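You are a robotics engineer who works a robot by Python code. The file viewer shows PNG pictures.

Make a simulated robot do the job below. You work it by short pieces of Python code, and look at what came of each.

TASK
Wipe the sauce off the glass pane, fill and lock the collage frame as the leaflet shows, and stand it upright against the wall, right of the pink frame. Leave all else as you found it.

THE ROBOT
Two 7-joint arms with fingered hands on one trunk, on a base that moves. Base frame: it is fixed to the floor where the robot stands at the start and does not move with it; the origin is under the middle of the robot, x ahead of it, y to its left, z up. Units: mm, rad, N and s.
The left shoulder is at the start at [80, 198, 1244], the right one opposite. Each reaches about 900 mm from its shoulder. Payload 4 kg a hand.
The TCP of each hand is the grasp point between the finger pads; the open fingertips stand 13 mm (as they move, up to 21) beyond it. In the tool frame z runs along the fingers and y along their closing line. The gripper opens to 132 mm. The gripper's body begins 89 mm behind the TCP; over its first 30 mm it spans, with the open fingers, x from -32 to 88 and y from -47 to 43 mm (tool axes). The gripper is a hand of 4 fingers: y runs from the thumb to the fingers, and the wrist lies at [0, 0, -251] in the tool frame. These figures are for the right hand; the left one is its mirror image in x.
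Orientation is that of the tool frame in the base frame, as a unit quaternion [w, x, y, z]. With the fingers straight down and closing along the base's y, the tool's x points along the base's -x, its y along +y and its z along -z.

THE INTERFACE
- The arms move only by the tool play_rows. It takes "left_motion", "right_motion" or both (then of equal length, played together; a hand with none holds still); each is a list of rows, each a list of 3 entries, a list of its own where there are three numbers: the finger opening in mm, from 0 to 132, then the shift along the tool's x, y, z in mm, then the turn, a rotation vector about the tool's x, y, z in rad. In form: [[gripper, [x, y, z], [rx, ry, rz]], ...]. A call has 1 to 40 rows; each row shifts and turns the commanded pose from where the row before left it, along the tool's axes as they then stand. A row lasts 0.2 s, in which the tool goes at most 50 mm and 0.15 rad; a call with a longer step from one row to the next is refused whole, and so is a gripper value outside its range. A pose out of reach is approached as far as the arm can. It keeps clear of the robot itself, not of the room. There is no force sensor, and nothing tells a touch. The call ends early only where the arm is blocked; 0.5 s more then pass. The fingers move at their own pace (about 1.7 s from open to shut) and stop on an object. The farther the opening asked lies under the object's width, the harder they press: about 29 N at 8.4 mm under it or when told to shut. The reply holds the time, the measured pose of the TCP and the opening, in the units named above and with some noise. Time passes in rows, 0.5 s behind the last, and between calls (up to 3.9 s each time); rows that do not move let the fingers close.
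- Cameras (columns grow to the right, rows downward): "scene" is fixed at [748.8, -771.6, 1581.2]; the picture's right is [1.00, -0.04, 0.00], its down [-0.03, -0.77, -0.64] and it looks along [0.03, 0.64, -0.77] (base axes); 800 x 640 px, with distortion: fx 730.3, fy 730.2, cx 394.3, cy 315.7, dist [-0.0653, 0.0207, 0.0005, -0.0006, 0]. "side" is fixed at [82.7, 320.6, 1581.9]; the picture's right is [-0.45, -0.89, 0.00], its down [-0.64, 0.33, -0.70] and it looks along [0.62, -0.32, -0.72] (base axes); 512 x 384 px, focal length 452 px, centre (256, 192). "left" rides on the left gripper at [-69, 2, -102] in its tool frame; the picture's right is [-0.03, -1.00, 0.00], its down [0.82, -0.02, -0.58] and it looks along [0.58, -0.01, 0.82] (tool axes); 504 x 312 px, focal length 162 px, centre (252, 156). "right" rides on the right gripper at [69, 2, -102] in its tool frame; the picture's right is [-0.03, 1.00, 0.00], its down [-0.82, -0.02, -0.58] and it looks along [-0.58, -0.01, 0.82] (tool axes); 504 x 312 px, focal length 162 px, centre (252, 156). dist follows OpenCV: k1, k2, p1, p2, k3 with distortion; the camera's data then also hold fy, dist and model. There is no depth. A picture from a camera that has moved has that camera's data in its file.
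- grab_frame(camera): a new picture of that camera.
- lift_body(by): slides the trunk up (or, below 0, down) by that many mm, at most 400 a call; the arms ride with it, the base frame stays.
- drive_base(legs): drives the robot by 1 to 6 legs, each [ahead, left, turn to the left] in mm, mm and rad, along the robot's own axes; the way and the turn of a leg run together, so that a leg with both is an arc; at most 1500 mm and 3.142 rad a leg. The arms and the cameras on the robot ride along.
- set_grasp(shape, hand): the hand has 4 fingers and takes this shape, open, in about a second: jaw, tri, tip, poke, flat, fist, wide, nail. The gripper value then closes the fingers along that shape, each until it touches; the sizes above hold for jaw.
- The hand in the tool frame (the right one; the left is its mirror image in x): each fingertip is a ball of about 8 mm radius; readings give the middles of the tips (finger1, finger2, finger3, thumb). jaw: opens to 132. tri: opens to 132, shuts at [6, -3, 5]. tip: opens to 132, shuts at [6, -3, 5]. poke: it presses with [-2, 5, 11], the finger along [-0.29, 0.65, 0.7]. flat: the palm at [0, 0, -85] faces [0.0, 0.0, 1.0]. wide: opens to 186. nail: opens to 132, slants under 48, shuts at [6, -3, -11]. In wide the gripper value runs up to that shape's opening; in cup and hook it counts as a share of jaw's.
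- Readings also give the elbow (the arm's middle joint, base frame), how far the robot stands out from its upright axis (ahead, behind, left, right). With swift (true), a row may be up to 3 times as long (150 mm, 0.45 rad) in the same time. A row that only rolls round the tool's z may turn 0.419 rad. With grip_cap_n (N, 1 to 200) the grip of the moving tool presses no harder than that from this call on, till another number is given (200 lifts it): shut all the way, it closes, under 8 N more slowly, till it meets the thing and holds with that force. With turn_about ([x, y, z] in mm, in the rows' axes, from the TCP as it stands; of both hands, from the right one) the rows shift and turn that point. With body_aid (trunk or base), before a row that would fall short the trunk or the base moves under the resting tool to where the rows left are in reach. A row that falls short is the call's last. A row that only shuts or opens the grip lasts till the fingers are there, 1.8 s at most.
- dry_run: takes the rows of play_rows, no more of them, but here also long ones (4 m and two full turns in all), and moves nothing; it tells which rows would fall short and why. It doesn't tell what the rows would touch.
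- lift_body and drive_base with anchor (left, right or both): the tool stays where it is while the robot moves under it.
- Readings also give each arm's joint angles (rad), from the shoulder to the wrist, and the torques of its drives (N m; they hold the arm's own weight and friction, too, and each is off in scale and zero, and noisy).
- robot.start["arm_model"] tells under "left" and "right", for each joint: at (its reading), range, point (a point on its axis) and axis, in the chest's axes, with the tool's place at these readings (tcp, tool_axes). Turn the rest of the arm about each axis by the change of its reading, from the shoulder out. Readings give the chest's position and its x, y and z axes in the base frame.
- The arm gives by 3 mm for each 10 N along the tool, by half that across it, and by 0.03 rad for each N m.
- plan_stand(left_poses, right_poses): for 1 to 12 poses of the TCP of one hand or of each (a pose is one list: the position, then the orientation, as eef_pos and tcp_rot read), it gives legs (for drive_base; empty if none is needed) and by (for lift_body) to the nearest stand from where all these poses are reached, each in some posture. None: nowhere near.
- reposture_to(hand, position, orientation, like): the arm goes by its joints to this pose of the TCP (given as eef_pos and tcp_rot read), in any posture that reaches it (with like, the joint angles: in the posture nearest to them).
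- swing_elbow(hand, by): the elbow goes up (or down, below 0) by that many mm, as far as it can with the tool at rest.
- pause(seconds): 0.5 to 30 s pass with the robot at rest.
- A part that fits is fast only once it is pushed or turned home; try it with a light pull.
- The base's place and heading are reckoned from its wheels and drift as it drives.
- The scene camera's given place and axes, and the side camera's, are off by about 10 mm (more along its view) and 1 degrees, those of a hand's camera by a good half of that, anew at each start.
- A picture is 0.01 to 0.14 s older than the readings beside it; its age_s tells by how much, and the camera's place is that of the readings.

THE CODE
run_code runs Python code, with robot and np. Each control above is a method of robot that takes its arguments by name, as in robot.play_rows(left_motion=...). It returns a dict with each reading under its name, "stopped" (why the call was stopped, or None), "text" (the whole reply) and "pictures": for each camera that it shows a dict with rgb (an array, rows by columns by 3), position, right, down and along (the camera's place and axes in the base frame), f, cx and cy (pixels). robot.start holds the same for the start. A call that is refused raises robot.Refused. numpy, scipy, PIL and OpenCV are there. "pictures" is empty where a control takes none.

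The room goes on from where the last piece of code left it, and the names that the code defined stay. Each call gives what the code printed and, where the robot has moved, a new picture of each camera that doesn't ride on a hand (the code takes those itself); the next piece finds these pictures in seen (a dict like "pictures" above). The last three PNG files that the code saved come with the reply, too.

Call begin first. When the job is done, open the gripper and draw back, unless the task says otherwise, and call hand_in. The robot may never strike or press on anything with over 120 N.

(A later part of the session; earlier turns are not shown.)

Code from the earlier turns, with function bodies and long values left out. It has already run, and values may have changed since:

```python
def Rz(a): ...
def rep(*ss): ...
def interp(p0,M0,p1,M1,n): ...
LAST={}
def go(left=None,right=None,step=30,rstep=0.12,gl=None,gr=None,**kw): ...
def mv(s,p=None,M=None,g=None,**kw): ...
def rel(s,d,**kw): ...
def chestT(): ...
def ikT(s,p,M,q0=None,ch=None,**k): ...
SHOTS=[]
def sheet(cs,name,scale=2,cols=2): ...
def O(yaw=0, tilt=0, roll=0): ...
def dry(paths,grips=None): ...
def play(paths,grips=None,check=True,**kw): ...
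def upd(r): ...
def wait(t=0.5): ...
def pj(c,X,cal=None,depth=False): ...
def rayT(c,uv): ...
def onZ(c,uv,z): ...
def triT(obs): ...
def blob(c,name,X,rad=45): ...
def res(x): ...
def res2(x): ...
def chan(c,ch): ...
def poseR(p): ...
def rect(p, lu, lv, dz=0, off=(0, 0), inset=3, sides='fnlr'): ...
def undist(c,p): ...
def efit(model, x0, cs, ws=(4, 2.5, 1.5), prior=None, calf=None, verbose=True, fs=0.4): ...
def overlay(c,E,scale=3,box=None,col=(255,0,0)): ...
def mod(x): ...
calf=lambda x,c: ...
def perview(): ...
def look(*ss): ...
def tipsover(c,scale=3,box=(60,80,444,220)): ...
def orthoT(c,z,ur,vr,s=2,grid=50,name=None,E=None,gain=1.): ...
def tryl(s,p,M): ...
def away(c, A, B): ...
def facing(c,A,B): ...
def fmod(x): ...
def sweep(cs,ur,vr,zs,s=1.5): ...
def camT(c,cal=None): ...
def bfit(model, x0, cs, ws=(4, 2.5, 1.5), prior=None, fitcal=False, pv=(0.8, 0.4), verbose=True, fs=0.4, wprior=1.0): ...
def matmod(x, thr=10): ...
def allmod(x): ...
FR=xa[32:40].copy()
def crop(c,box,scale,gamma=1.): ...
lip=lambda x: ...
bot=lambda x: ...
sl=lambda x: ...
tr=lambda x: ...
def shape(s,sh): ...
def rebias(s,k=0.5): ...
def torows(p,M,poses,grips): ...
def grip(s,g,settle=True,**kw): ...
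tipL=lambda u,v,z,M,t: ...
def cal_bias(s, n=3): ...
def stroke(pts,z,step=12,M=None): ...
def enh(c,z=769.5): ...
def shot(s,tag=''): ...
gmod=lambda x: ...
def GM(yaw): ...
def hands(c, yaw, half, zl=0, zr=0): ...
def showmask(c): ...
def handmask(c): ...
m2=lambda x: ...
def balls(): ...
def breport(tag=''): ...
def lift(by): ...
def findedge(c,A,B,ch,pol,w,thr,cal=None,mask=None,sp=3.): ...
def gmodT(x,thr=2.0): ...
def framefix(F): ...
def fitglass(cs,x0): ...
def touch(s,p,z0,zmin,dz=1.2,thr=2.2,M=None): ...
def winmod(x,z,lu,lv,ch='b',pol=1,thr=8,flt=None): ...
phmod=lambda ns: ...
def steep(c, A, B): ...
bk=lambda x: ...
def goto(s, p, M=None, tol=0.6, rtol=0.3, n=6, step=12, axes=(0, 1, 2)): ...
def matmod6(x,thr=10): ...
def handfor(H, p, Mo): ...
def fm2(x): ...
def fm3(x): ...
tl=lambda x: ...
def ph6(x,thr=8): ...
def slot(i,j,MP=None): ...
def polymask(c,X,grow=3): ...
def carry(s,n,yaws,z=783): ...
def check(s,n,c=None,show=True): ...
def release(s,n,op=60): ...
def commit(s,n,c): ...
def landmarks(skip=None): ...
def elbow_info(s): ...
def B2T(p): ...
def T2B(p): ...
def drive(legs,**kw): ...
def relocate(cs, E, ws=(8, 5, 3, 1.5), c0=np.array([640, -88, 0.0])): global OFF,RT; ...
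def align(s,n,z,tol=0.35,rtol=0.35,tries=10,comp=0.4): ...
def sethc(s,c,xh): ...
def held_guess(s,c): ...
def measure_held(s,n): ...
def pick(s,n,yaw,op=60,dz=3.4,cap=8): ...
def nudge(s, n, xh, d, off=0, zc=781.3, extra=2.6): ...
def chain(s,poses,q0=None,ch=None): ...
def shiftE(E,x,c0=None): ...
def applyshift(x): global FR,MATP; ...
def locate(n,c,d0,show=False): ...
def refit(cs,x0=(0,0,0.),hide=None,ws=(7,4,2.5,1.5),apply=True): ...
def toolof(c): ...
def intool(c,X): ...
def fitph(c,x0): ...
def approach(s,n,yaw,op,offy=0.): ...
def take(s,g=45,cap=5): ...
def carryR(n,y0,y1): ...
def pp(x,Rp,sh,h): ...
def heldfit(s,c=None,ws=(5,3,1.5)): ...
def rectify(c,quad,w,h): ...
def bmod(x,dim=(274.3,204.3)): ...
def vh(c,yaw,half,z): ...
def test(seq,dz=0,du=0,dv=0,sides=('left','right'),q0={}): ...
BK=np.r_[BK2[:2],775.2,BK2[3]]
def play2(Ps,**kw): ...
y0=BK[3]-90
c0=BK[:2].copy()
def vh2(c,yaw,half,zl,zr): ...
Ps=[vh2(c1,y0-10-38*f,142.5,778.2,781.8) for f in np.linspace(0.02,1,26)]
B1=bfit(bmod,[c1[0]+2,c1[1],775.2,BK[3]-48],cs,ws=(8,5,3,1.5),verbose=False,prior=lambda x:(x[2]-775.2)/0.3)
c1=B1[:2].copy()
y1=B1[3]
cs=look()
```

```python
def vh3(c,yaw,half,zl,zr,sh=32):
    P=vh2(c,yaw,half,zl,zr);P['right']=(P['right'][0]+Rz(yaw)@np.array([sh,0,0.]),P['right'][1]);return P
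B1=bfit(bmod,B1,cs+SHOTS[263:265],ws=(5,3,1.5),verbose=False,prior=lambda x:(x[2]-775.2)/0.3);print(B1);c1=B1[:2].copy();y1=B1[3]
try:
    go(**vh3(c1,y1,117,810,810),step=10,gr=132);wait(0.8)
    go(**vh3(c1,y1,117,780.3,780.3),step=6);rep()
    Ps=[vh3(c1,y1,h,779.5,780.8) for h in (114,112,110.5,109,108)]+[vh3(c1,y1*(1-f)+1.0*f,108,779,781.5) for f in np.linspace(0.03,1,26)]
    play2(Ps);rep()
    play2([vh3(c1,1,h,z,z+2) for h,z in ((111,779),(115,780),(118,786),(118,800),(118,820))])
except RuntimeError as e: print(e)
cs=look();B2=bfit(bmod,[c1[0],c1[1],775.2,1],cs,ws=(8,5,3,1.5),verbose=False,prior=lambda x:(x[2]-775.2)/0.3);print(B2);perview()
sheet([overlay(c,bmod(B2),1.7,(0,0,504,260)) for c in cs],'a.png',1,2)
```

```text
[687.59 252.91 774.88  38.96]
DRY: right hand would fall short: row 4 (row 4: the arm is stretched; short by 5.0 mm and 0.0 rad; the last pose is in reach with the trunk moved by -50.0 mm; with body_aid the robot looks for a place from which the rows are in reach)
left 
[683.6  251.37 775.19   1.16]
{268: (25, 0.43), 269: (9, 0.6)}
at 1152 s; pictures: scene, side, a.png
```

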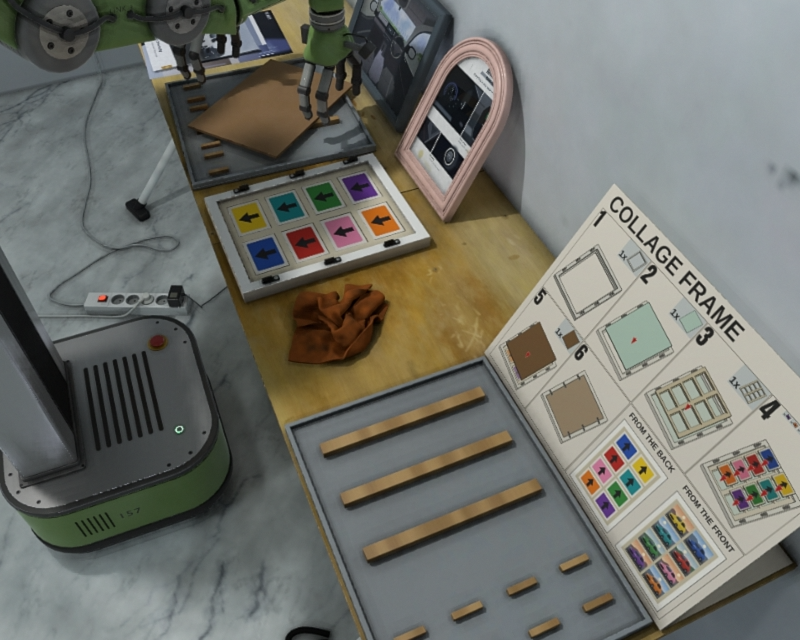

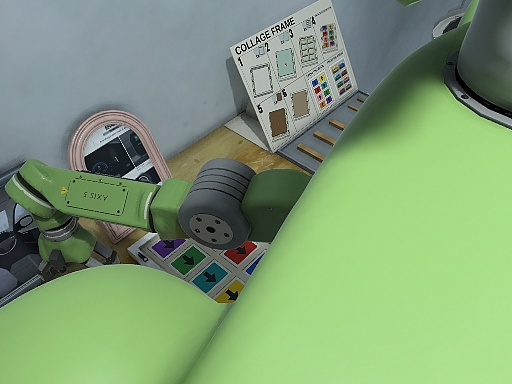

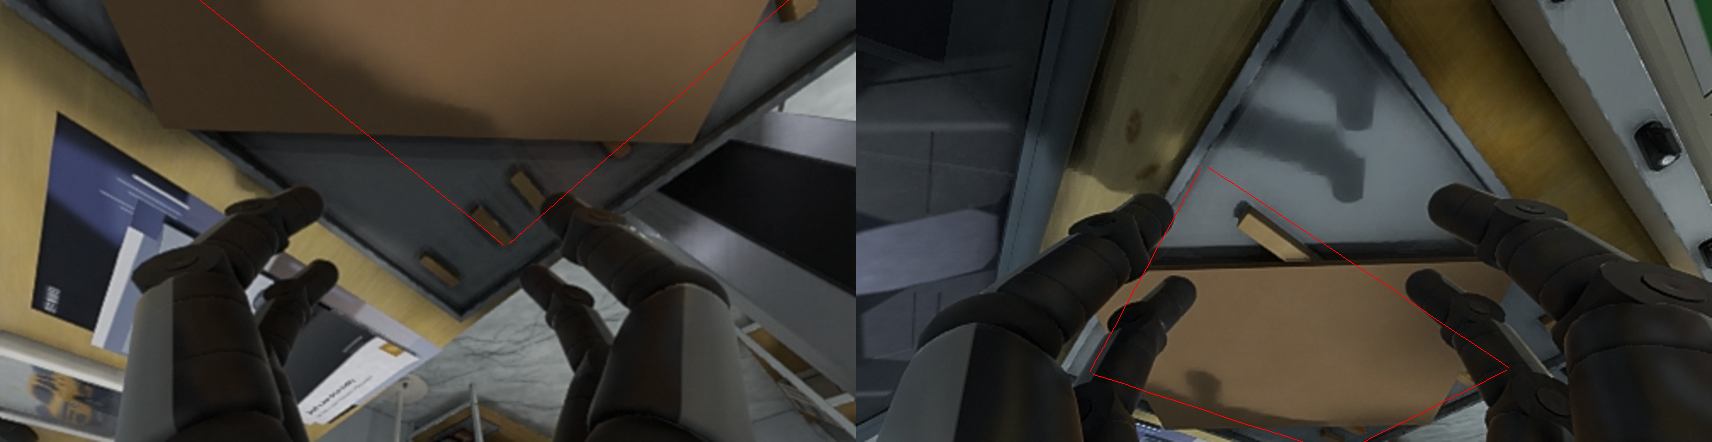

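```python
drive([[0,75,0]])
go(**vh3(c1,y1,117,812,812),step=15,gr=132);cs=look()
B1=bfit(bmod,B1,cs,ws=(7,5,3,1.5),verbose=False,prior=lambda x:np.r_[(x[2]-775.2)/0.3,(x[:2]-B1[:2])/5]);print(B1);perview();c1=B1[:2].copy();y1=B1[3]
go(**vh3(c1,y1,117,780.3,780.3),step=6);rep()
Ps=[vh3(c1,y1,h,779.5,780.8) for h in (114,112,110.5,109,108)]+[vh3(c1,y1*(1-f)+1.0*f,108,779,781.5) for f in np.linspace(0.03,1,26)]
play2(Ps);rep()
play2([vh3(c1,1,h,z,z+2) for h,z in ((111,779),(115,780),(118,786),(118,800),(118,820))])
cs=look();B2=bfit(bmod,[c1[0],c1[1],775.2,1],cs,ws=(8,5,3,1.5),verbose=False,prior=lambda x:(x[2]-775.2)/0.3);print(B2);perview()
sheet([overlay(c,bmod(B2),1.7,(0,0,504,260)) for c in cs],'a.png',1,2)
```

```text
base [183.28 158.37   0.  ] heading -0.45
STOPPED: stopped in row 1 (left hand): the arm was blocked (arm near the robot's body); the commanded pose is now the measured one
NOTE: ["stopped in row 1 (left hand): the arm was blocked (arm near the robot's body); the commanded pose is now the measured one"]
Traceback (most recent call last):
  File "code143", line 2, in <module>
    go(**vh3(c1,y1,117,812,812),step=15,gr=132);cs=look()
    ~~^^^^^^^^^^^^^^^^^^^^^^^^^^^^^^^^^^^^^^^^^
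  File "code6", line 64, in go
    return play(paths,grips,**kw)
  File "code13", line 19, in play
    raise RuntimeError('move ended early')
RuntimeError: move ended early
at 1155 s; pictures: scene, side
```

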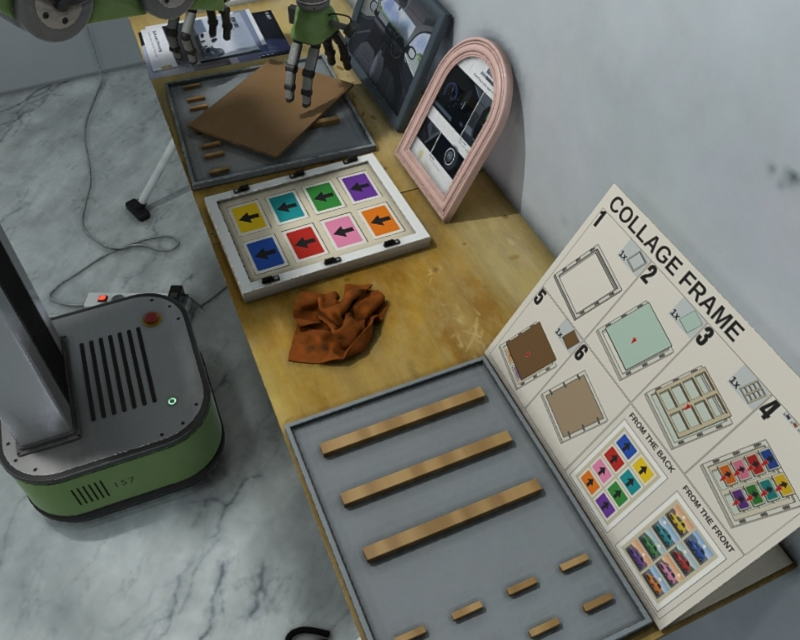

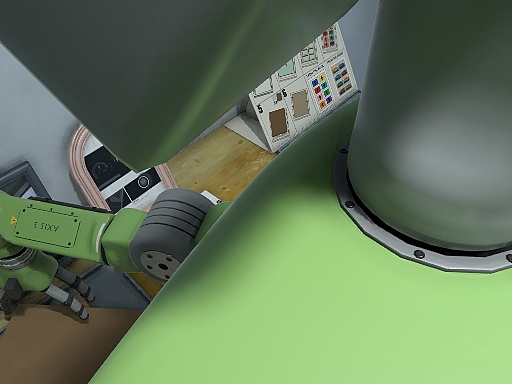

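```python
def vh3(c,yaw,half,zl,zr,sh=32):
    P=vh2(c,yaw,half,zl,zr);d=Rz(yaw)@np.array([sh,0,0.]);return {s:(P[s][0]+d,P[s][1]) for s in P}
rel('left',[40,0,-8],step=15)
go(**vh3(c1,y1,117,808,808),step=15,gr=132,gl=132);cs=look()
B1=bfit(bmod,B1,cs,ws=(7,5,3,1.5),verbose=False,prior=lambda x:np.r_[(x[2]-775.2)/0.3,(x[:2]-B1[:2])/5]);print(B1);perview();c1=B1[:2].copy();y1=B1[3]
go(**vh3(c1,y1,117,780.3,780.3),step=6);rep()
Ps=[vh3(c1,y1,h,779.5,780.8) for h in (114,112,110.5,109,108)]+[vh3(c1,y1*(1-f)+1.0*f,108,779,781.5) for f in np.linspace(0.03,1,26)]
play2(Ps);rep()
play2([vh3(c1,1,h,z,z+2) for h,z in ((111,779),(115,780),(118,786),(118,800),(118,820))])
cs=look();B2=bfit(bmod,[c1[0],c1[1],775.2,1],cs,ws=(8,5,3,1.5),verbose=False,prior=lambda x:(x[2]-775.2)/0.3);print(B2);perview()
sheet([overlay(c,bmod(B2),1.7,(0,0,504,260)) for c in cs],'a.png',1,2)
```

```text
[687.68 251.84 775.08  38.89]
{270: (205, 0.12), 271: (49, 0.17)}
left p [628.6 377.1 779.5] err [ 0.78  0.1  -0.8 ] rerr [ 0.16  0.03 -0.07] open 131.4 q [ 0.07 -0.58  1.38  0.77  0.61 -1.91  1.24]
right p [795.97 167.4  782.1 ] err [-1.37  0.55  1.8 ] rerr [ 0.04  0.25 -0.07] open 131.9 q [-0.38  0.73  0.31  0.36  2.63  1.68 -0.81]
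left p [717.12 378.86 779.1 ] err [-0.35  0.49  0.1 ] rerr [0.12 0.23 0.12] open 130.1 q [ 0.06 -0.09  1.08  0.56  0.6  -1.89  0.58]
right p [721.53 125.34 784.  ] err [-0.34 -1.07  2.5 ] rerr [0.   0.   0.12] open 131.9 q [-0.36  0.16  0.72  0.74  2.48  1.99 -0.33]
[688.91 249.47 775.03   1.09]
{272: (225, 0.08), 273: (80, 0.08)}
at 1169 s; pictures: scene, side, a.png
```

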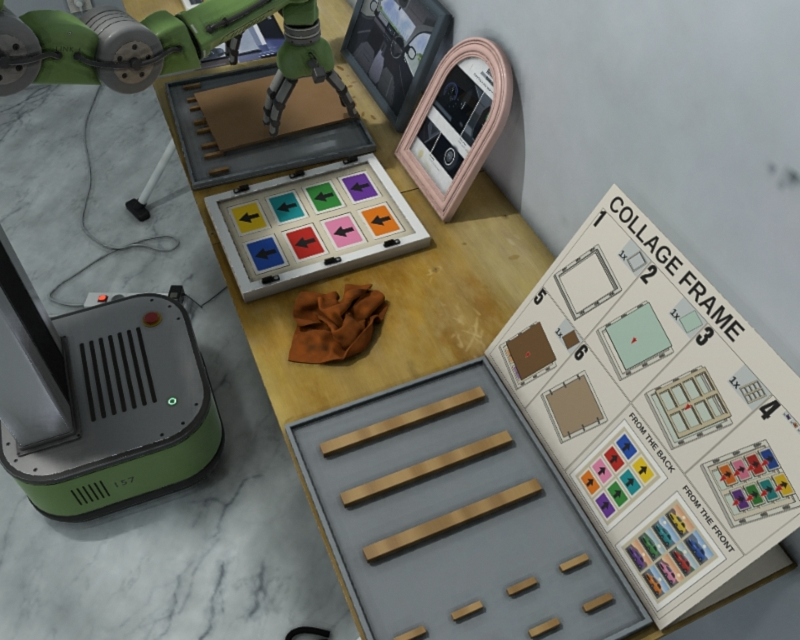

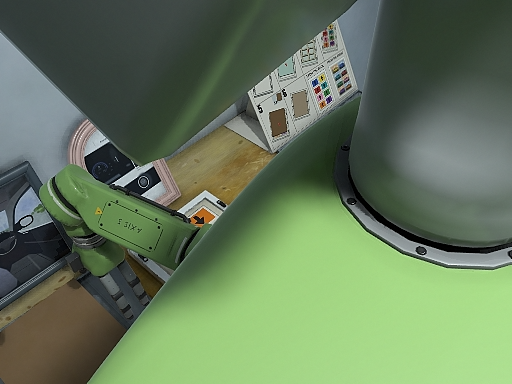

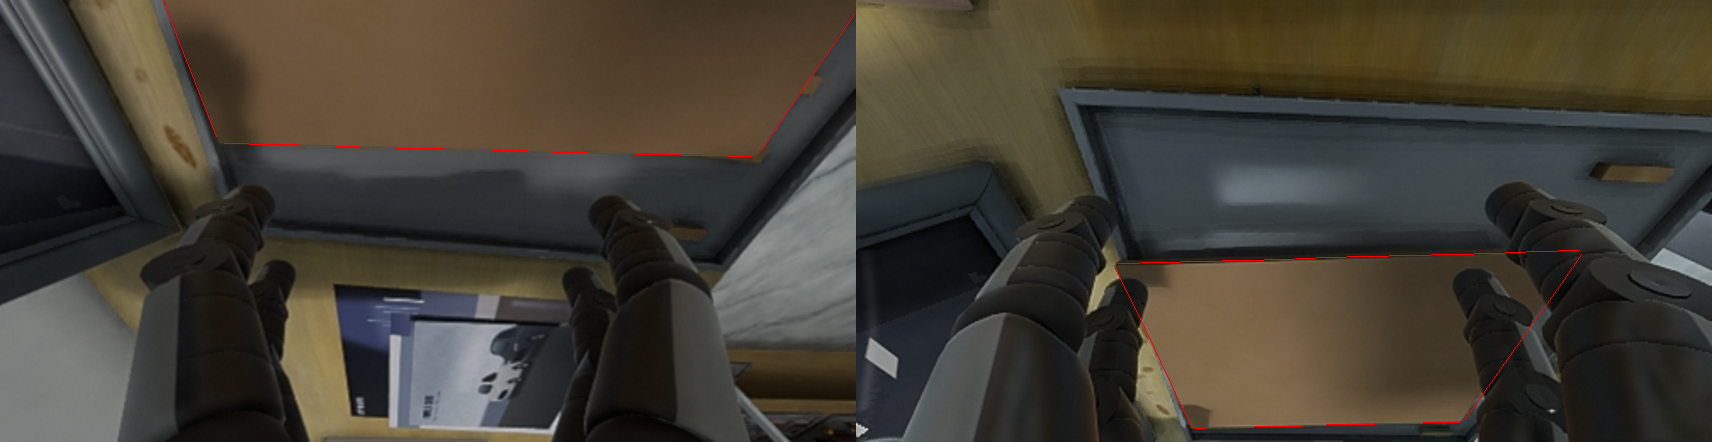

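```python
BK=np.r_[B2[:2],775.2,B2[3]]
mid=dict(right=(np.array([690,100,850.]),O(0)),left=(np.array([690,380,850.]),O(-90)))
seq=[mid,hands([689,249,800],1,120),hands([689,249,770],1,108),hands([689,249,805],1,103),hands([680,80,805],1,103),hands([656,-90,805],1,103),hands([656,-90,782],1,103)]
for dz,du,dv in ((-70,0,0),(-85,0,0),(-85,-25,0)):
    print(dz,du,dv);test(seq,dz,du,dv)
print(chestT()[0])
```

```text
-70 0 0
left [(0, 442, [-0.31, 0.86, -2.34, 0.81]), (0, 476, [-0.26, 1.27, -2.22, 0.61]), (0, 486, [-0.26, 1.22, -2.13, 0.55]), (0, 470, [-0.28, 1.27, -2.22, 0.64]), (0, 456, [-0.37, 1.12, -1.96, 0.86]), (0, 492, [-0.15, 0.93, -1.72, 1.09]), (0, 501, [-0.14, 0.91, -1.66, 1.05])]
right [(0, 467, [-0.03, 2.01, 2.68, 0.75]), (0, 476, [0.23, 2.7, 2.47, 2.52]), (0, 491, [0.24, 2.8, 2.31, 2.61]), (0, 476, [0.25, 2.7, 2.45, 2.57]), (0, 469, [0.07, 2.42, 2.83, 1.9]), (0, 509, [0.03, 2.33, 2.83, 1.45]), (0, 518, [0.07, 2.4, 2.74, 1.51])]
-85 0 0
left [(0, 438, [-0.31, 0.9, -2.38, 0.84]), (0, 470, [-0.27, 1.3, -2.26, 0.64]), (0, 480, [-0.27, 1.24, -2.17, 0.59]), (0, 464, [-0.29, 1.3, -2.25, 0.68]), (0, 450, [-0.37, 1.14, -2.0, 0.89]), (0, 486, [-0.15, 0.95, -1.75, 1.12]), (0, 495, [-0.15, 0.93, -1.69, 1.08])]
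right [(0, 463, [-0.04, 1.95, 2.74, 0.7]), (0, 470, [0.23, 2.65, 2.54, 2.49]), (0, 484, [0.24, 2.76, 2.37, 2.59]), (0, 471, [0.25, 2.66, 2.52, 2.53]), (0, 463, [-0.01, 2.43, 2.82, 1.9]), (0, 504, [0.0, 2.33, 2.82, 1.45]), (0, 512, [0.03, 2.4, 2.75, 1.5])]
-85 -25 0
left [(0, 462, [-0.16, 0.88, -2.36, 0.82]), (0, 492, [-0.13, 1.28, -2.23, 0.63]), (0, 501, [-0.13, 1.23, -2.14, 0.58]), (0, 487, [-0.15, 1.28, -2.23, 0.67]), (0, 473, [-0.23, 1.14, -1.99, 0.88]), (0, 506, [-0.03, 0.95, -1.75, 1.09]), (0, 514, [-0.02, 0.93, -1.69, 1.04])]
right [(0, 486, [0.08, 2.0, 2.69, 0.73]), (0, 493, [0.33, 2.68, 2.49, 2.5]), (0, 506, [0.34, 2.78, 2.33, 2.59]), (0, 493, [0.35, 2.69, 2.48, 2.55]), (0, 486, [0.16, 2.42, 2.83, 1.91]), (0, 524, [0.14, 2.34, 2.82, 1.48]), (0, 532, [0.17, 2.41, 2.74, 1.54])]
[ 188.08  158.94 1301.3 ]
at 1169 s; pictures: none, as the robot has not moved
```

```python
go(left=(np.array([700,400,920.]),None),right=(np.array([700,100,920.]),O(30)),step=20,gl=90,gr=90)
print(lift(-80),chestT()[0])
mv('right',[690,100,850],O(-45),step=20)
go(**hands([BK[0],BK[1],815],BK[3],122),step=20);rep()
cs=look();B3=bfit(bmod,BK,cs,ws=(6,4,2,1.5),verbose=False,prior=lambda x:(x[2]-775.2)/0.3);print(B3);perview();breport()
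sheet([overlay(c,bmod(B3),1.7,(0,0,504,312)) for c in cs],'a.png',1,2)
```

```text
-79.60000000000014 [ 186.75  159.97 1224.6 ]
left p [686.46 354.81 828.9 ] err [-0.38 -3.09  1.03] rerr [ 0.27  0.   -0.01] open 88.6 q [ 0.28 -0.27  1.45  0.55  1.32 -2.3   0.69]
right p [690.57 142.25 830.5 ] err [-0.41  1.21  2.63] rerr [ 0.32  0.04 -0.24] open 90.3 q [-0.15  0.05  0.62  1.34  2.73  2.42  2.54]
[691.92 249.64 775.1    1.22]
{274: (168, 0.11), 275: (149, 0.07)}
 L [686.08 368.67 815.8 ] R [690.83 128.85 817.58] gap 223.9 tq [-0.07 13.56 16.81  4.66] [-0.78 11.98 12.21  7.14]
at 1178 s; pictures: scene, side, a.png
```

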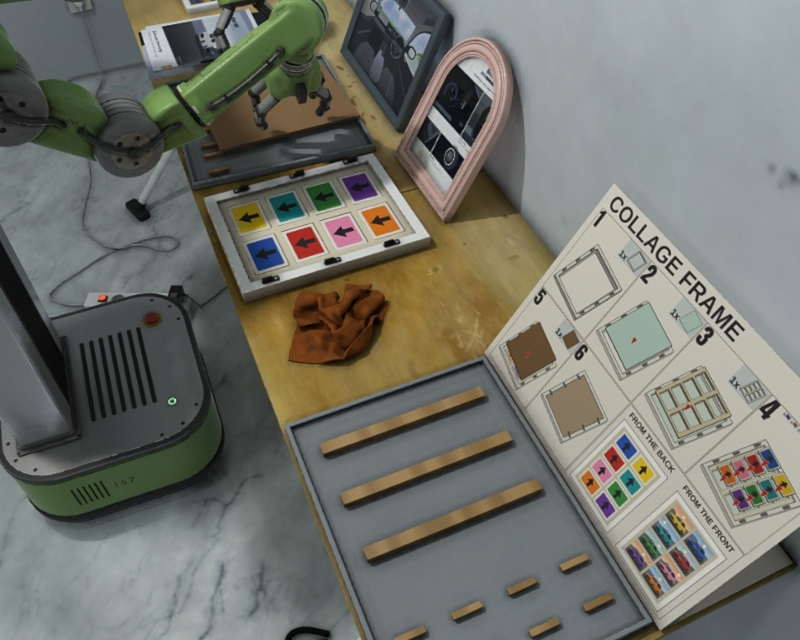

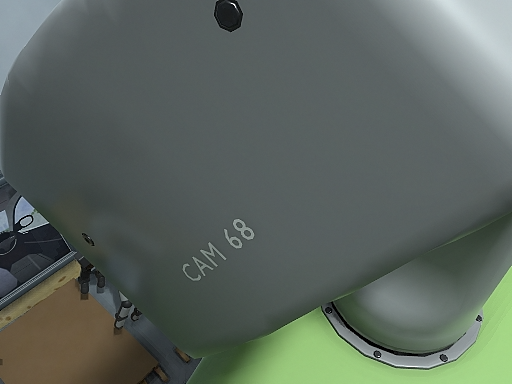

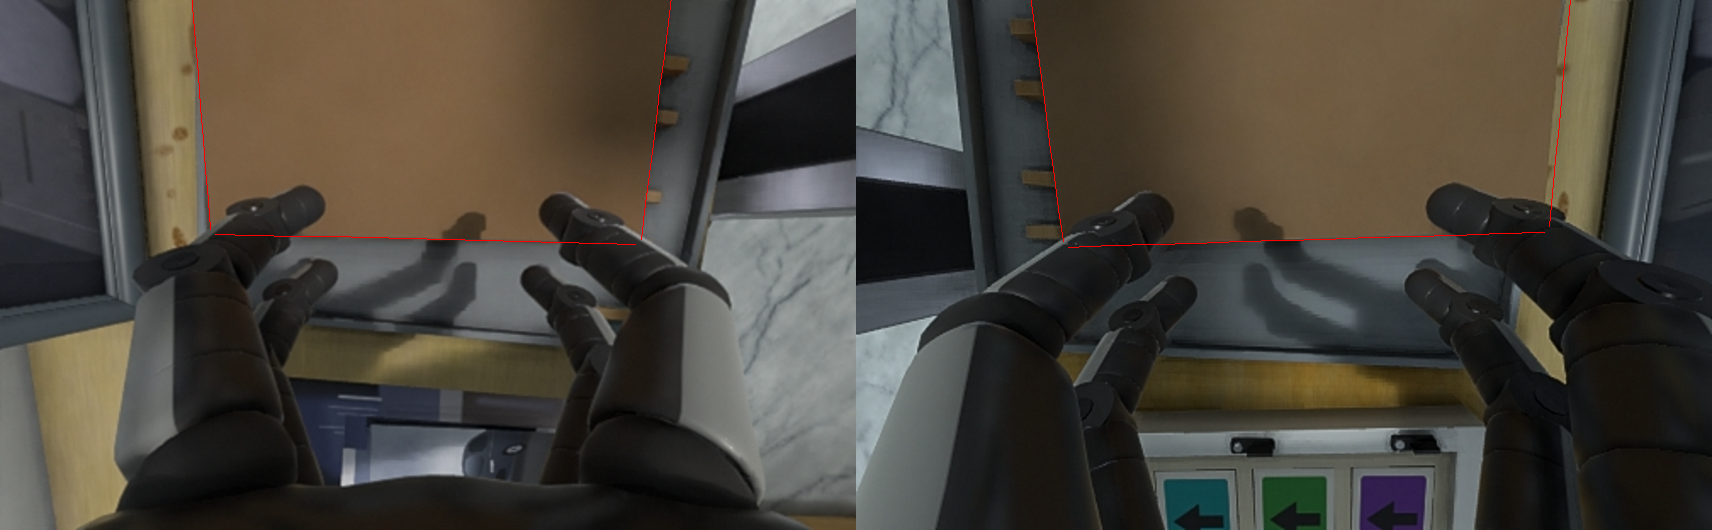

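```python
BK=np.r_[(B3[:2]*2+BK[:2])/3,775.2,1.2];cb=np.r_[BK[:2],770.5]
rebias('left',0.6);rebias('right',0.6)
go(**hands(np.r_[BK[:2],785],BK[3],118),step=10);rebias('left',0.4);rebias('right',0.4)
go(**hands(cb,BK[3],117),step=5);breport('open')
play2([hands(cb,BK[3],h) for h in (114,111,109,107.5,106,105,104,103.2,102.6)]);breport('squeezed')
play2([hands(cb+[0,0,z],BK[3],102.6) for z in (1,2.5,4.5,7,10,12)]);breport('lifted')
cs=look()
def bmod6(x): return bmod(x)
B4=bfit(bmod6,np.r_[BK[:2],785,BK[3],0,0],cs,ws=(8,5,3,1.5),verbose=False);print(B4);perview()
sheet([overlay(c,bmod(B4),1.7,(0,0,504,312)) for c in cs],'a.png',1,2)
```

```text
open L [689.4  365.49 772.06] R [693.28 131.89 771.49] gap 217.6 tq [-0.81 13.81 16.44  4.62] [-0.42 12.27 11.97  7.31]
squeezed L [687.51 358.4  772.7 ] R [692.76 142.52 770.45] gap 200.0 tq [-7.13 12.3  16.04  4.09] [-8.37 13.94 13.47  8.45]
lifted L [687.2  358.18 782.99] R [692.56 142.56 782.68] gap 199.7 tq [-6.57 12.49 15.53  4.25] [-6.69 14.4  13.32  8.05]
[691.2  249.97 786.98   1.23  -0.02   0.01]
{276: (123, 0.07), 277: (110, 0.09)}
at 1185 s; pictures: scene, side, a.png
```

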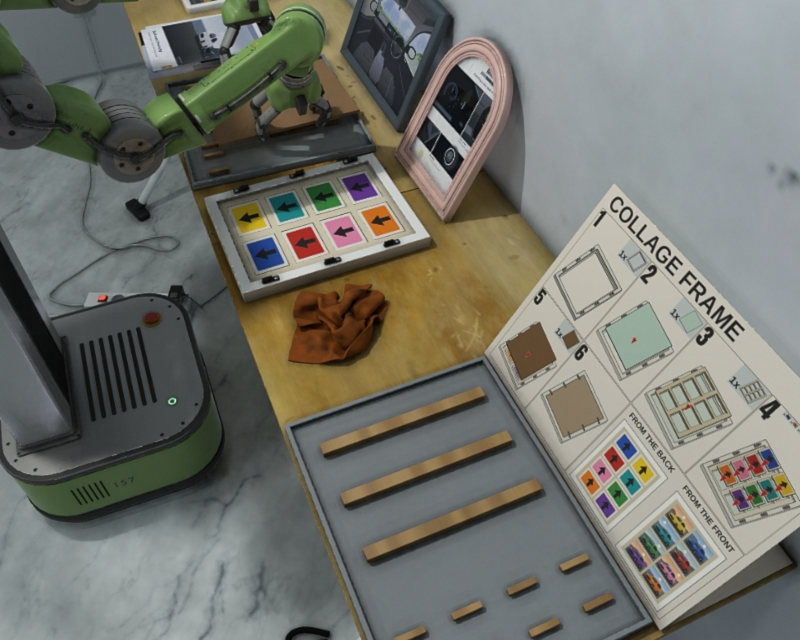

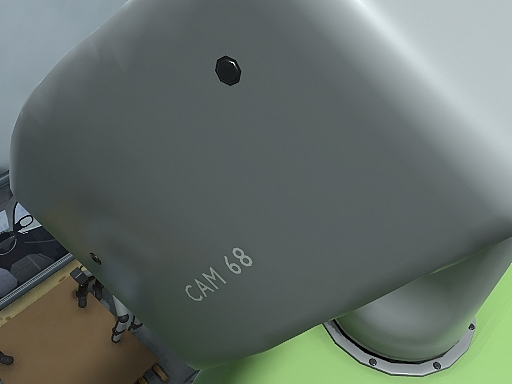

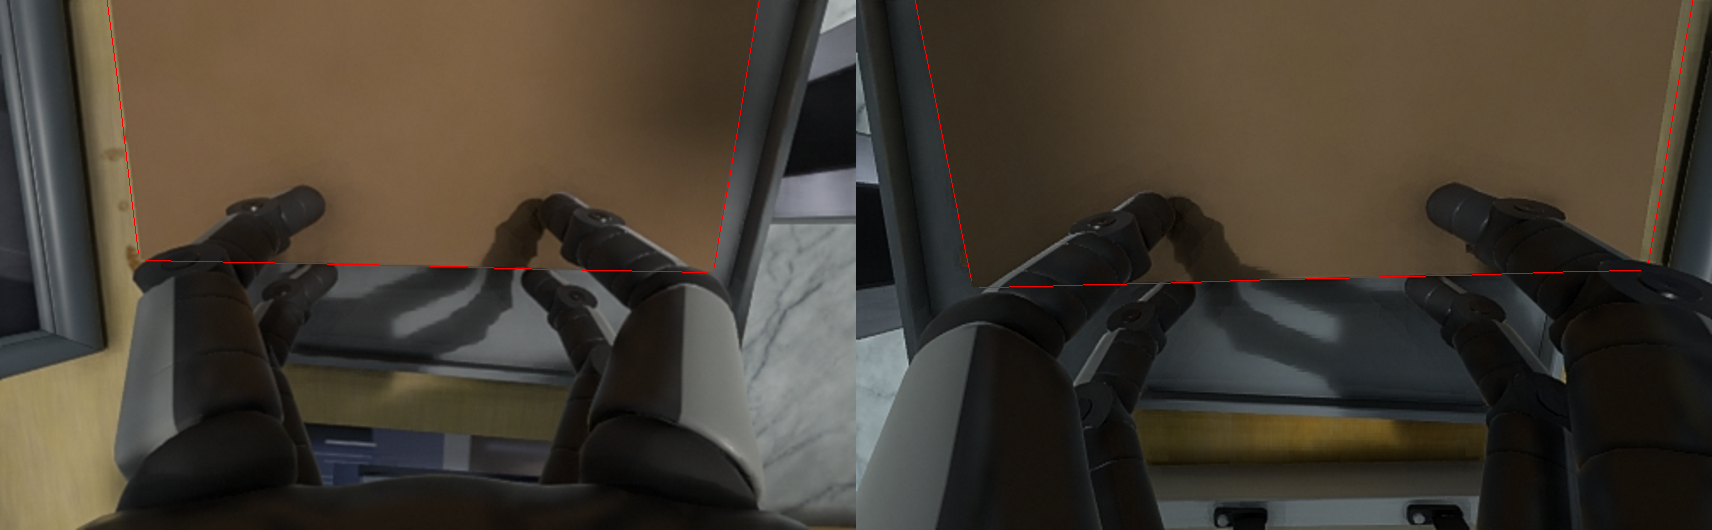

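```python
HB=dict(c=cb+[0,0,12],yaw=BK[3],half=102.6,zl=0,zr=0)
def bmove(c=None,yaw=None,half=None,zl=None,zr=None,step=10,n=None):
    new=dict(c=HB['c'] if c is None else np.array(c,float),yaw=HB['yaw'] if yaw is None else yaw,half=HB['half'] if half is None else half,zl=HB['zl'] if zl is None else zl,zr=HB['zr'] if zr is None else zr)
    n=n or max(2,int(1.3*np.linalg.norm(new['c']-HB['c'])/step));fs=(1-np.cos(np.pi*np.arange(1,n+1)/n))/2*0.6+0.4*np.arange(1,n+1)/n
    play2([hands(**{k:HB[k]+(new[k]-HB[k])*f for k in HB}) for f in fs]);HB.update(new);breport()
bmove([BK[0],BK[1],802],step=5)
for v,u in ((140,680),(25,668),(FR[1],FR[0])):
    bmove([u,v,802],step=11)
    b=balls();gap=np.linalg.norm(b['left']-b['right'])-16
    if gap<197 or gap>203: break
cs=look();b=balls();cm=(b['left']+b['right'])/2
B5=bfit(bmod,np.r_[cm[:2]+[1.3,-0.4],cm[2]+4.2,BK[3],0,0],cs,ws=(8,5,3,1.5),verbose=False);print(B5,FR);perview()
sheet([overlay(c,bmod(B5)+fmod(FR),1.7,(0,0,504,312)) for c in cs],'a.png',1,2)
```

```text
L [688.82 358.22 802.69] R [692.75 143.27 802.46] gap 199.0 tq [-7.3  12.66 16.32  3.98] [-7.61 14.37 13.5   7.85]
 L [678.07 246.84 803.2 ] R [682.91  33.46 803.87] gap 197.4 tq [-7.16 12.46 17.73  5.35] [-7.04 10.91 12.71  7.7 ]
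 L [664.92 130.79 801.62] R [669.77 -84.22 805.26] gap 199.1 tq [-6.16 16.88 19.3   6.01] [-6.91  8.7  11.35  6.6 ]
 L [652.84  16.67 801.8 ] R [ 658.45 -200.44  805.26] gap 201.2 tq [-5.03 22.03 20.78  6.62] [-6.36  8.78 11.09  5.63]
[654.28 -92.7  805.28   1.1    0.04  -1.04] [655.16 -91.16 773.56   1.09 310.71 240.91 275.51 205.7 ]
{278: (112, 0.03), 279: (129, 0.13)}
at 1196 s; pictures: scene, side, a.png
```

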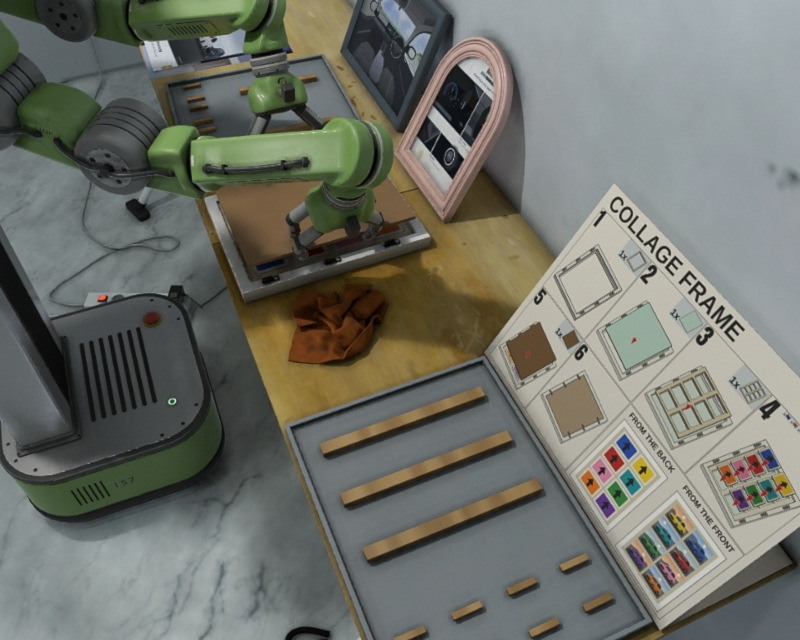

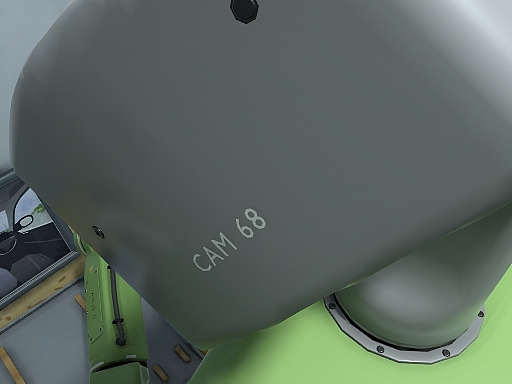

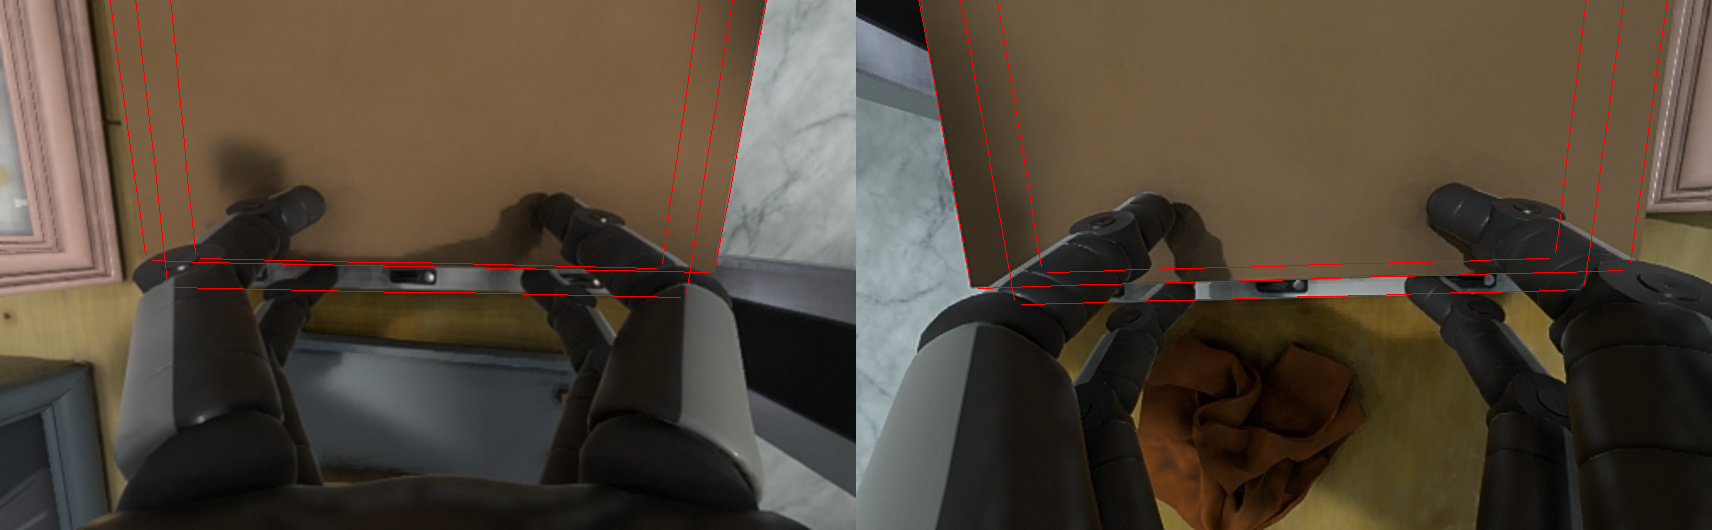

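```python
bmove([FR[0],FR[1]+0.8,785.5],zr=-3.3,step=3)
def bfit2(cs,B0,F0=None):
    F0=np.array([FR[0],FR[1],FR[3]]) if F0 is None else F0
    def m(x):
        E=[(p,q,'b',-1,15,away) for p,q in rect(np.r_[x[6:8],FR[2],x[8]],FR[4],FR[5])]
        return E+[(p,q,'rb',-1,10,away) for p,q in rect(np.array(x[:6]),274.3,204.3)]
    x=bfit(m,np.r_[B0,F0],cs,ws=(4,2.5,1.5),verbose=False)
    d=Rz(-x[8])@np.r_[x[:2]-x[6:8],0];print('board-frame',d[:2],'yaw',round(x[3]-x[8],2),'z',round(x[2],1),'tilt',x[4:6],'frame',x[6:],[(o[0]['side'][0],o[1],len(o[2])) for o in LAST['obs']],np.median(np.abs(LAST['so'].fun)).round(2))
    return x,m
cs=look();b=balls();cm=(b['left']+b['right'])/2
x,m=bfit2(cs,np.r_[cm[:2]+[0.5,-0.4],cm[2]+3.5,BK[3],0,0])
sheet([overlay(c,m(x),3.3,(0,60,504,230)) for c in cs],'a.png',1,1)
```

```text
L [652.53  14.87 786.59] R [ 657.65 -198.21  786.24] gap 197.1 tq [-4.82 19.88 20.81  6.95] [-5.92 10.1  11.48  5.5 ]
board-frame [-1.74  0.12] yaw 0.18 z 790.7 tilt [ 0.05 -0.15] frame [657.27 -91.15   1.11] [('l', 0, 74), ('l', 2, 68), ('l', 4, 65), ('l', 5, 68), ('l', 6, 34), ('r', 1, 10), ('r', 3, 71), ('r', 7, 55)] 0.06
at 1198 s; pictures: scene, side, a.png
```

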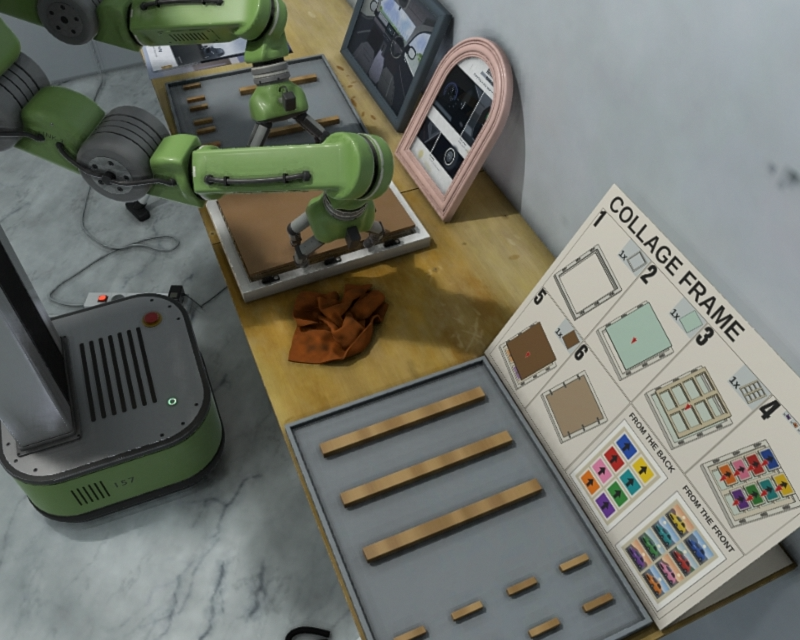

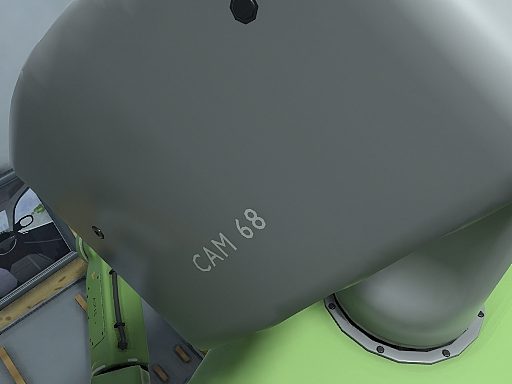

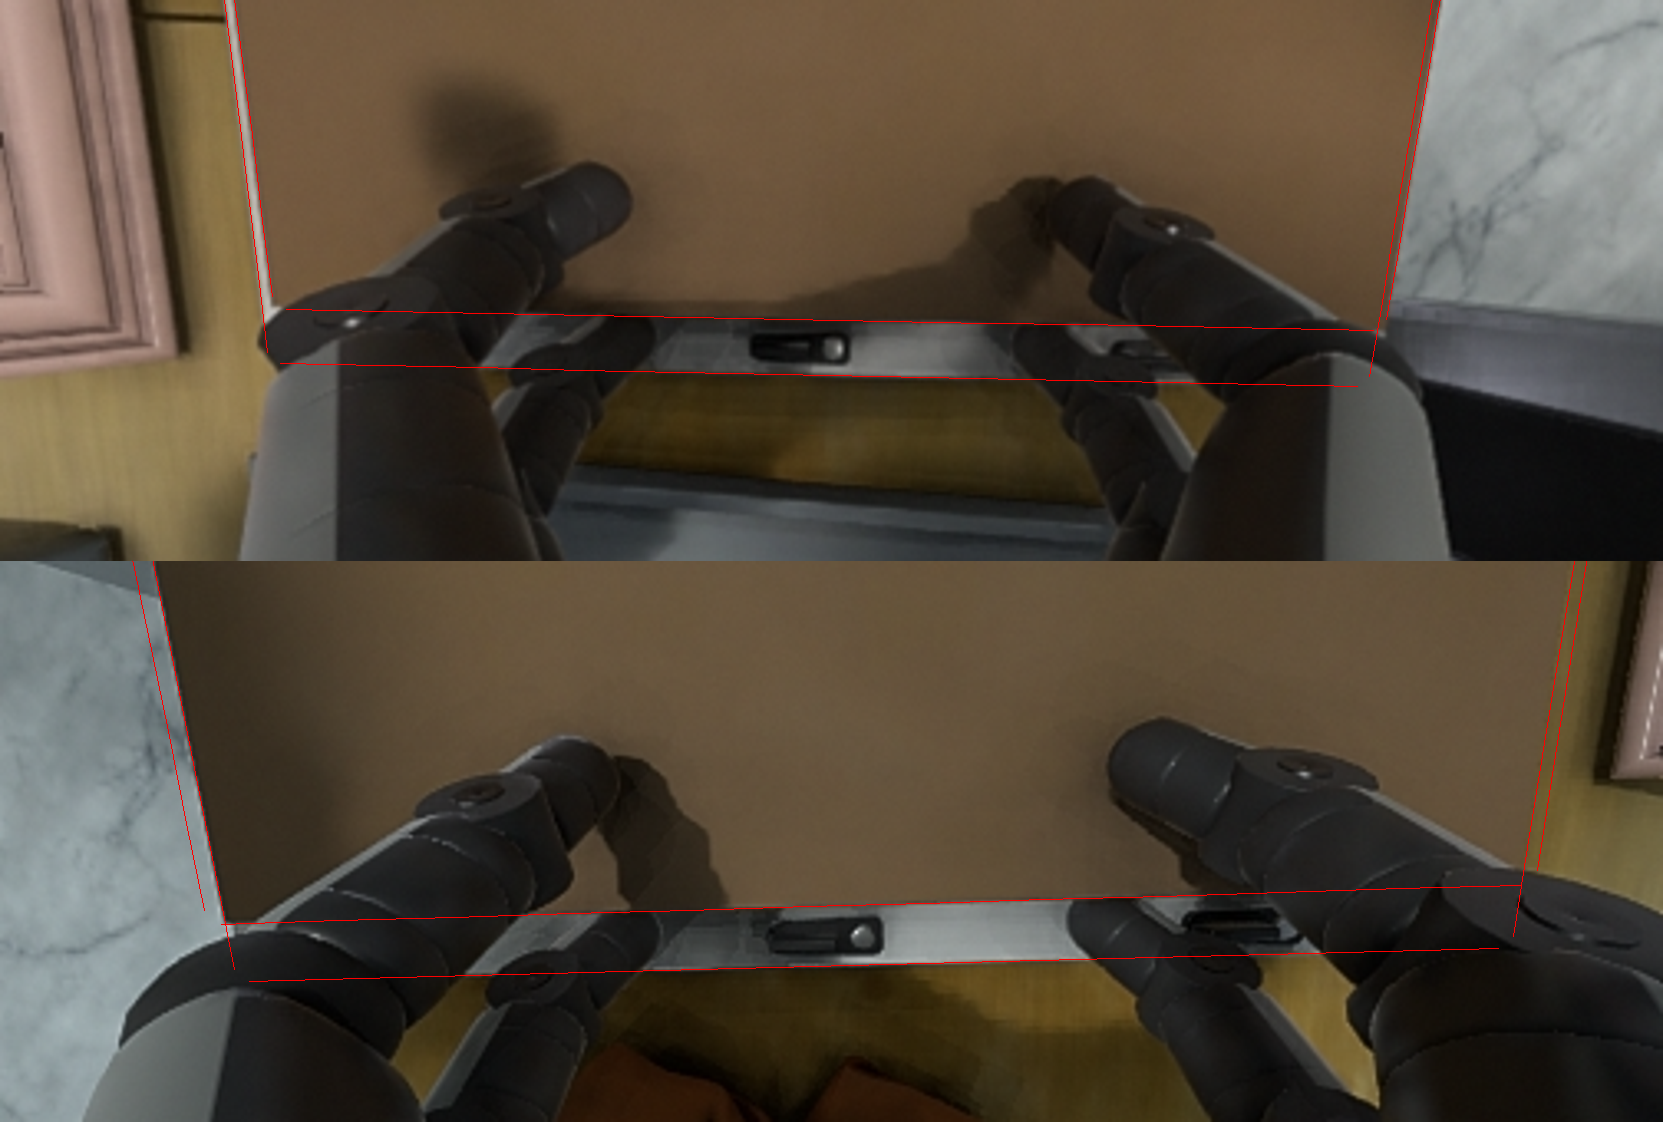

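```python
bmove(HB['c']+[1.0,0,-2.6],step=3)
def dot(c,X,r=7):
    uv=pj(c,np.array([X]))[0];x0,y0=np.round(uv).astype(int);g=chan(c,'gray')[y0-r:y0+r+1,x0-r:x0+r+1];return uv,g,(x0-r,y0-r)
def bview(c,B0):
    c['dv']=np.zeros(6)
    xb=bfit(lambda x:[(p,q,'gr',1,4,away) for p,q in rect(np.r_[x[:4],0,0],274.3,204.3)],B0[:4],[c],ws=(8,5,3,1.5),pv=None,verbose=False);nb=[(o[1],len(o[2])) for o in LAST['obs']]
    return xb,nb
cs=look();b=balls();cm=(b['left']+b['right'])/2
for c in cs: print(c['f'],bview(c,np.r_[cm[:2],cm[2]+4.2,BK[3]]))
ims=[]
for c in cs:
    v0=FR[1]+(1 if c['side']=='left' else -1)*95
    for z in (774,cm[2]+4.2): ims.append(np.rot90(orthoT(c,z,(485,825),(v0-45,v0+45),s=4.5,grid=10,gain=1.4),-1))
sheet([np.ascontiguousarray(i) for i in ims],'a.png',1,1)
```

```text
L [654.56  15.47 783.77] R [ 657.36 -199.51  783.89] gap 199.0 tq [-4.52 18.98 19.58  6.2 ] [-6.06  9.05 10.59  5.01]
162.0 (array([654.98, -90.83, 788.29,   1.01]), [(0, 65), (1, 70), (2, 55)])
162.0 (array([657.12, -93.56, 787.15,   0.94]), [(1, 58), (3, 61)])
at 1199 s; pictures: scene, side, a.png
```

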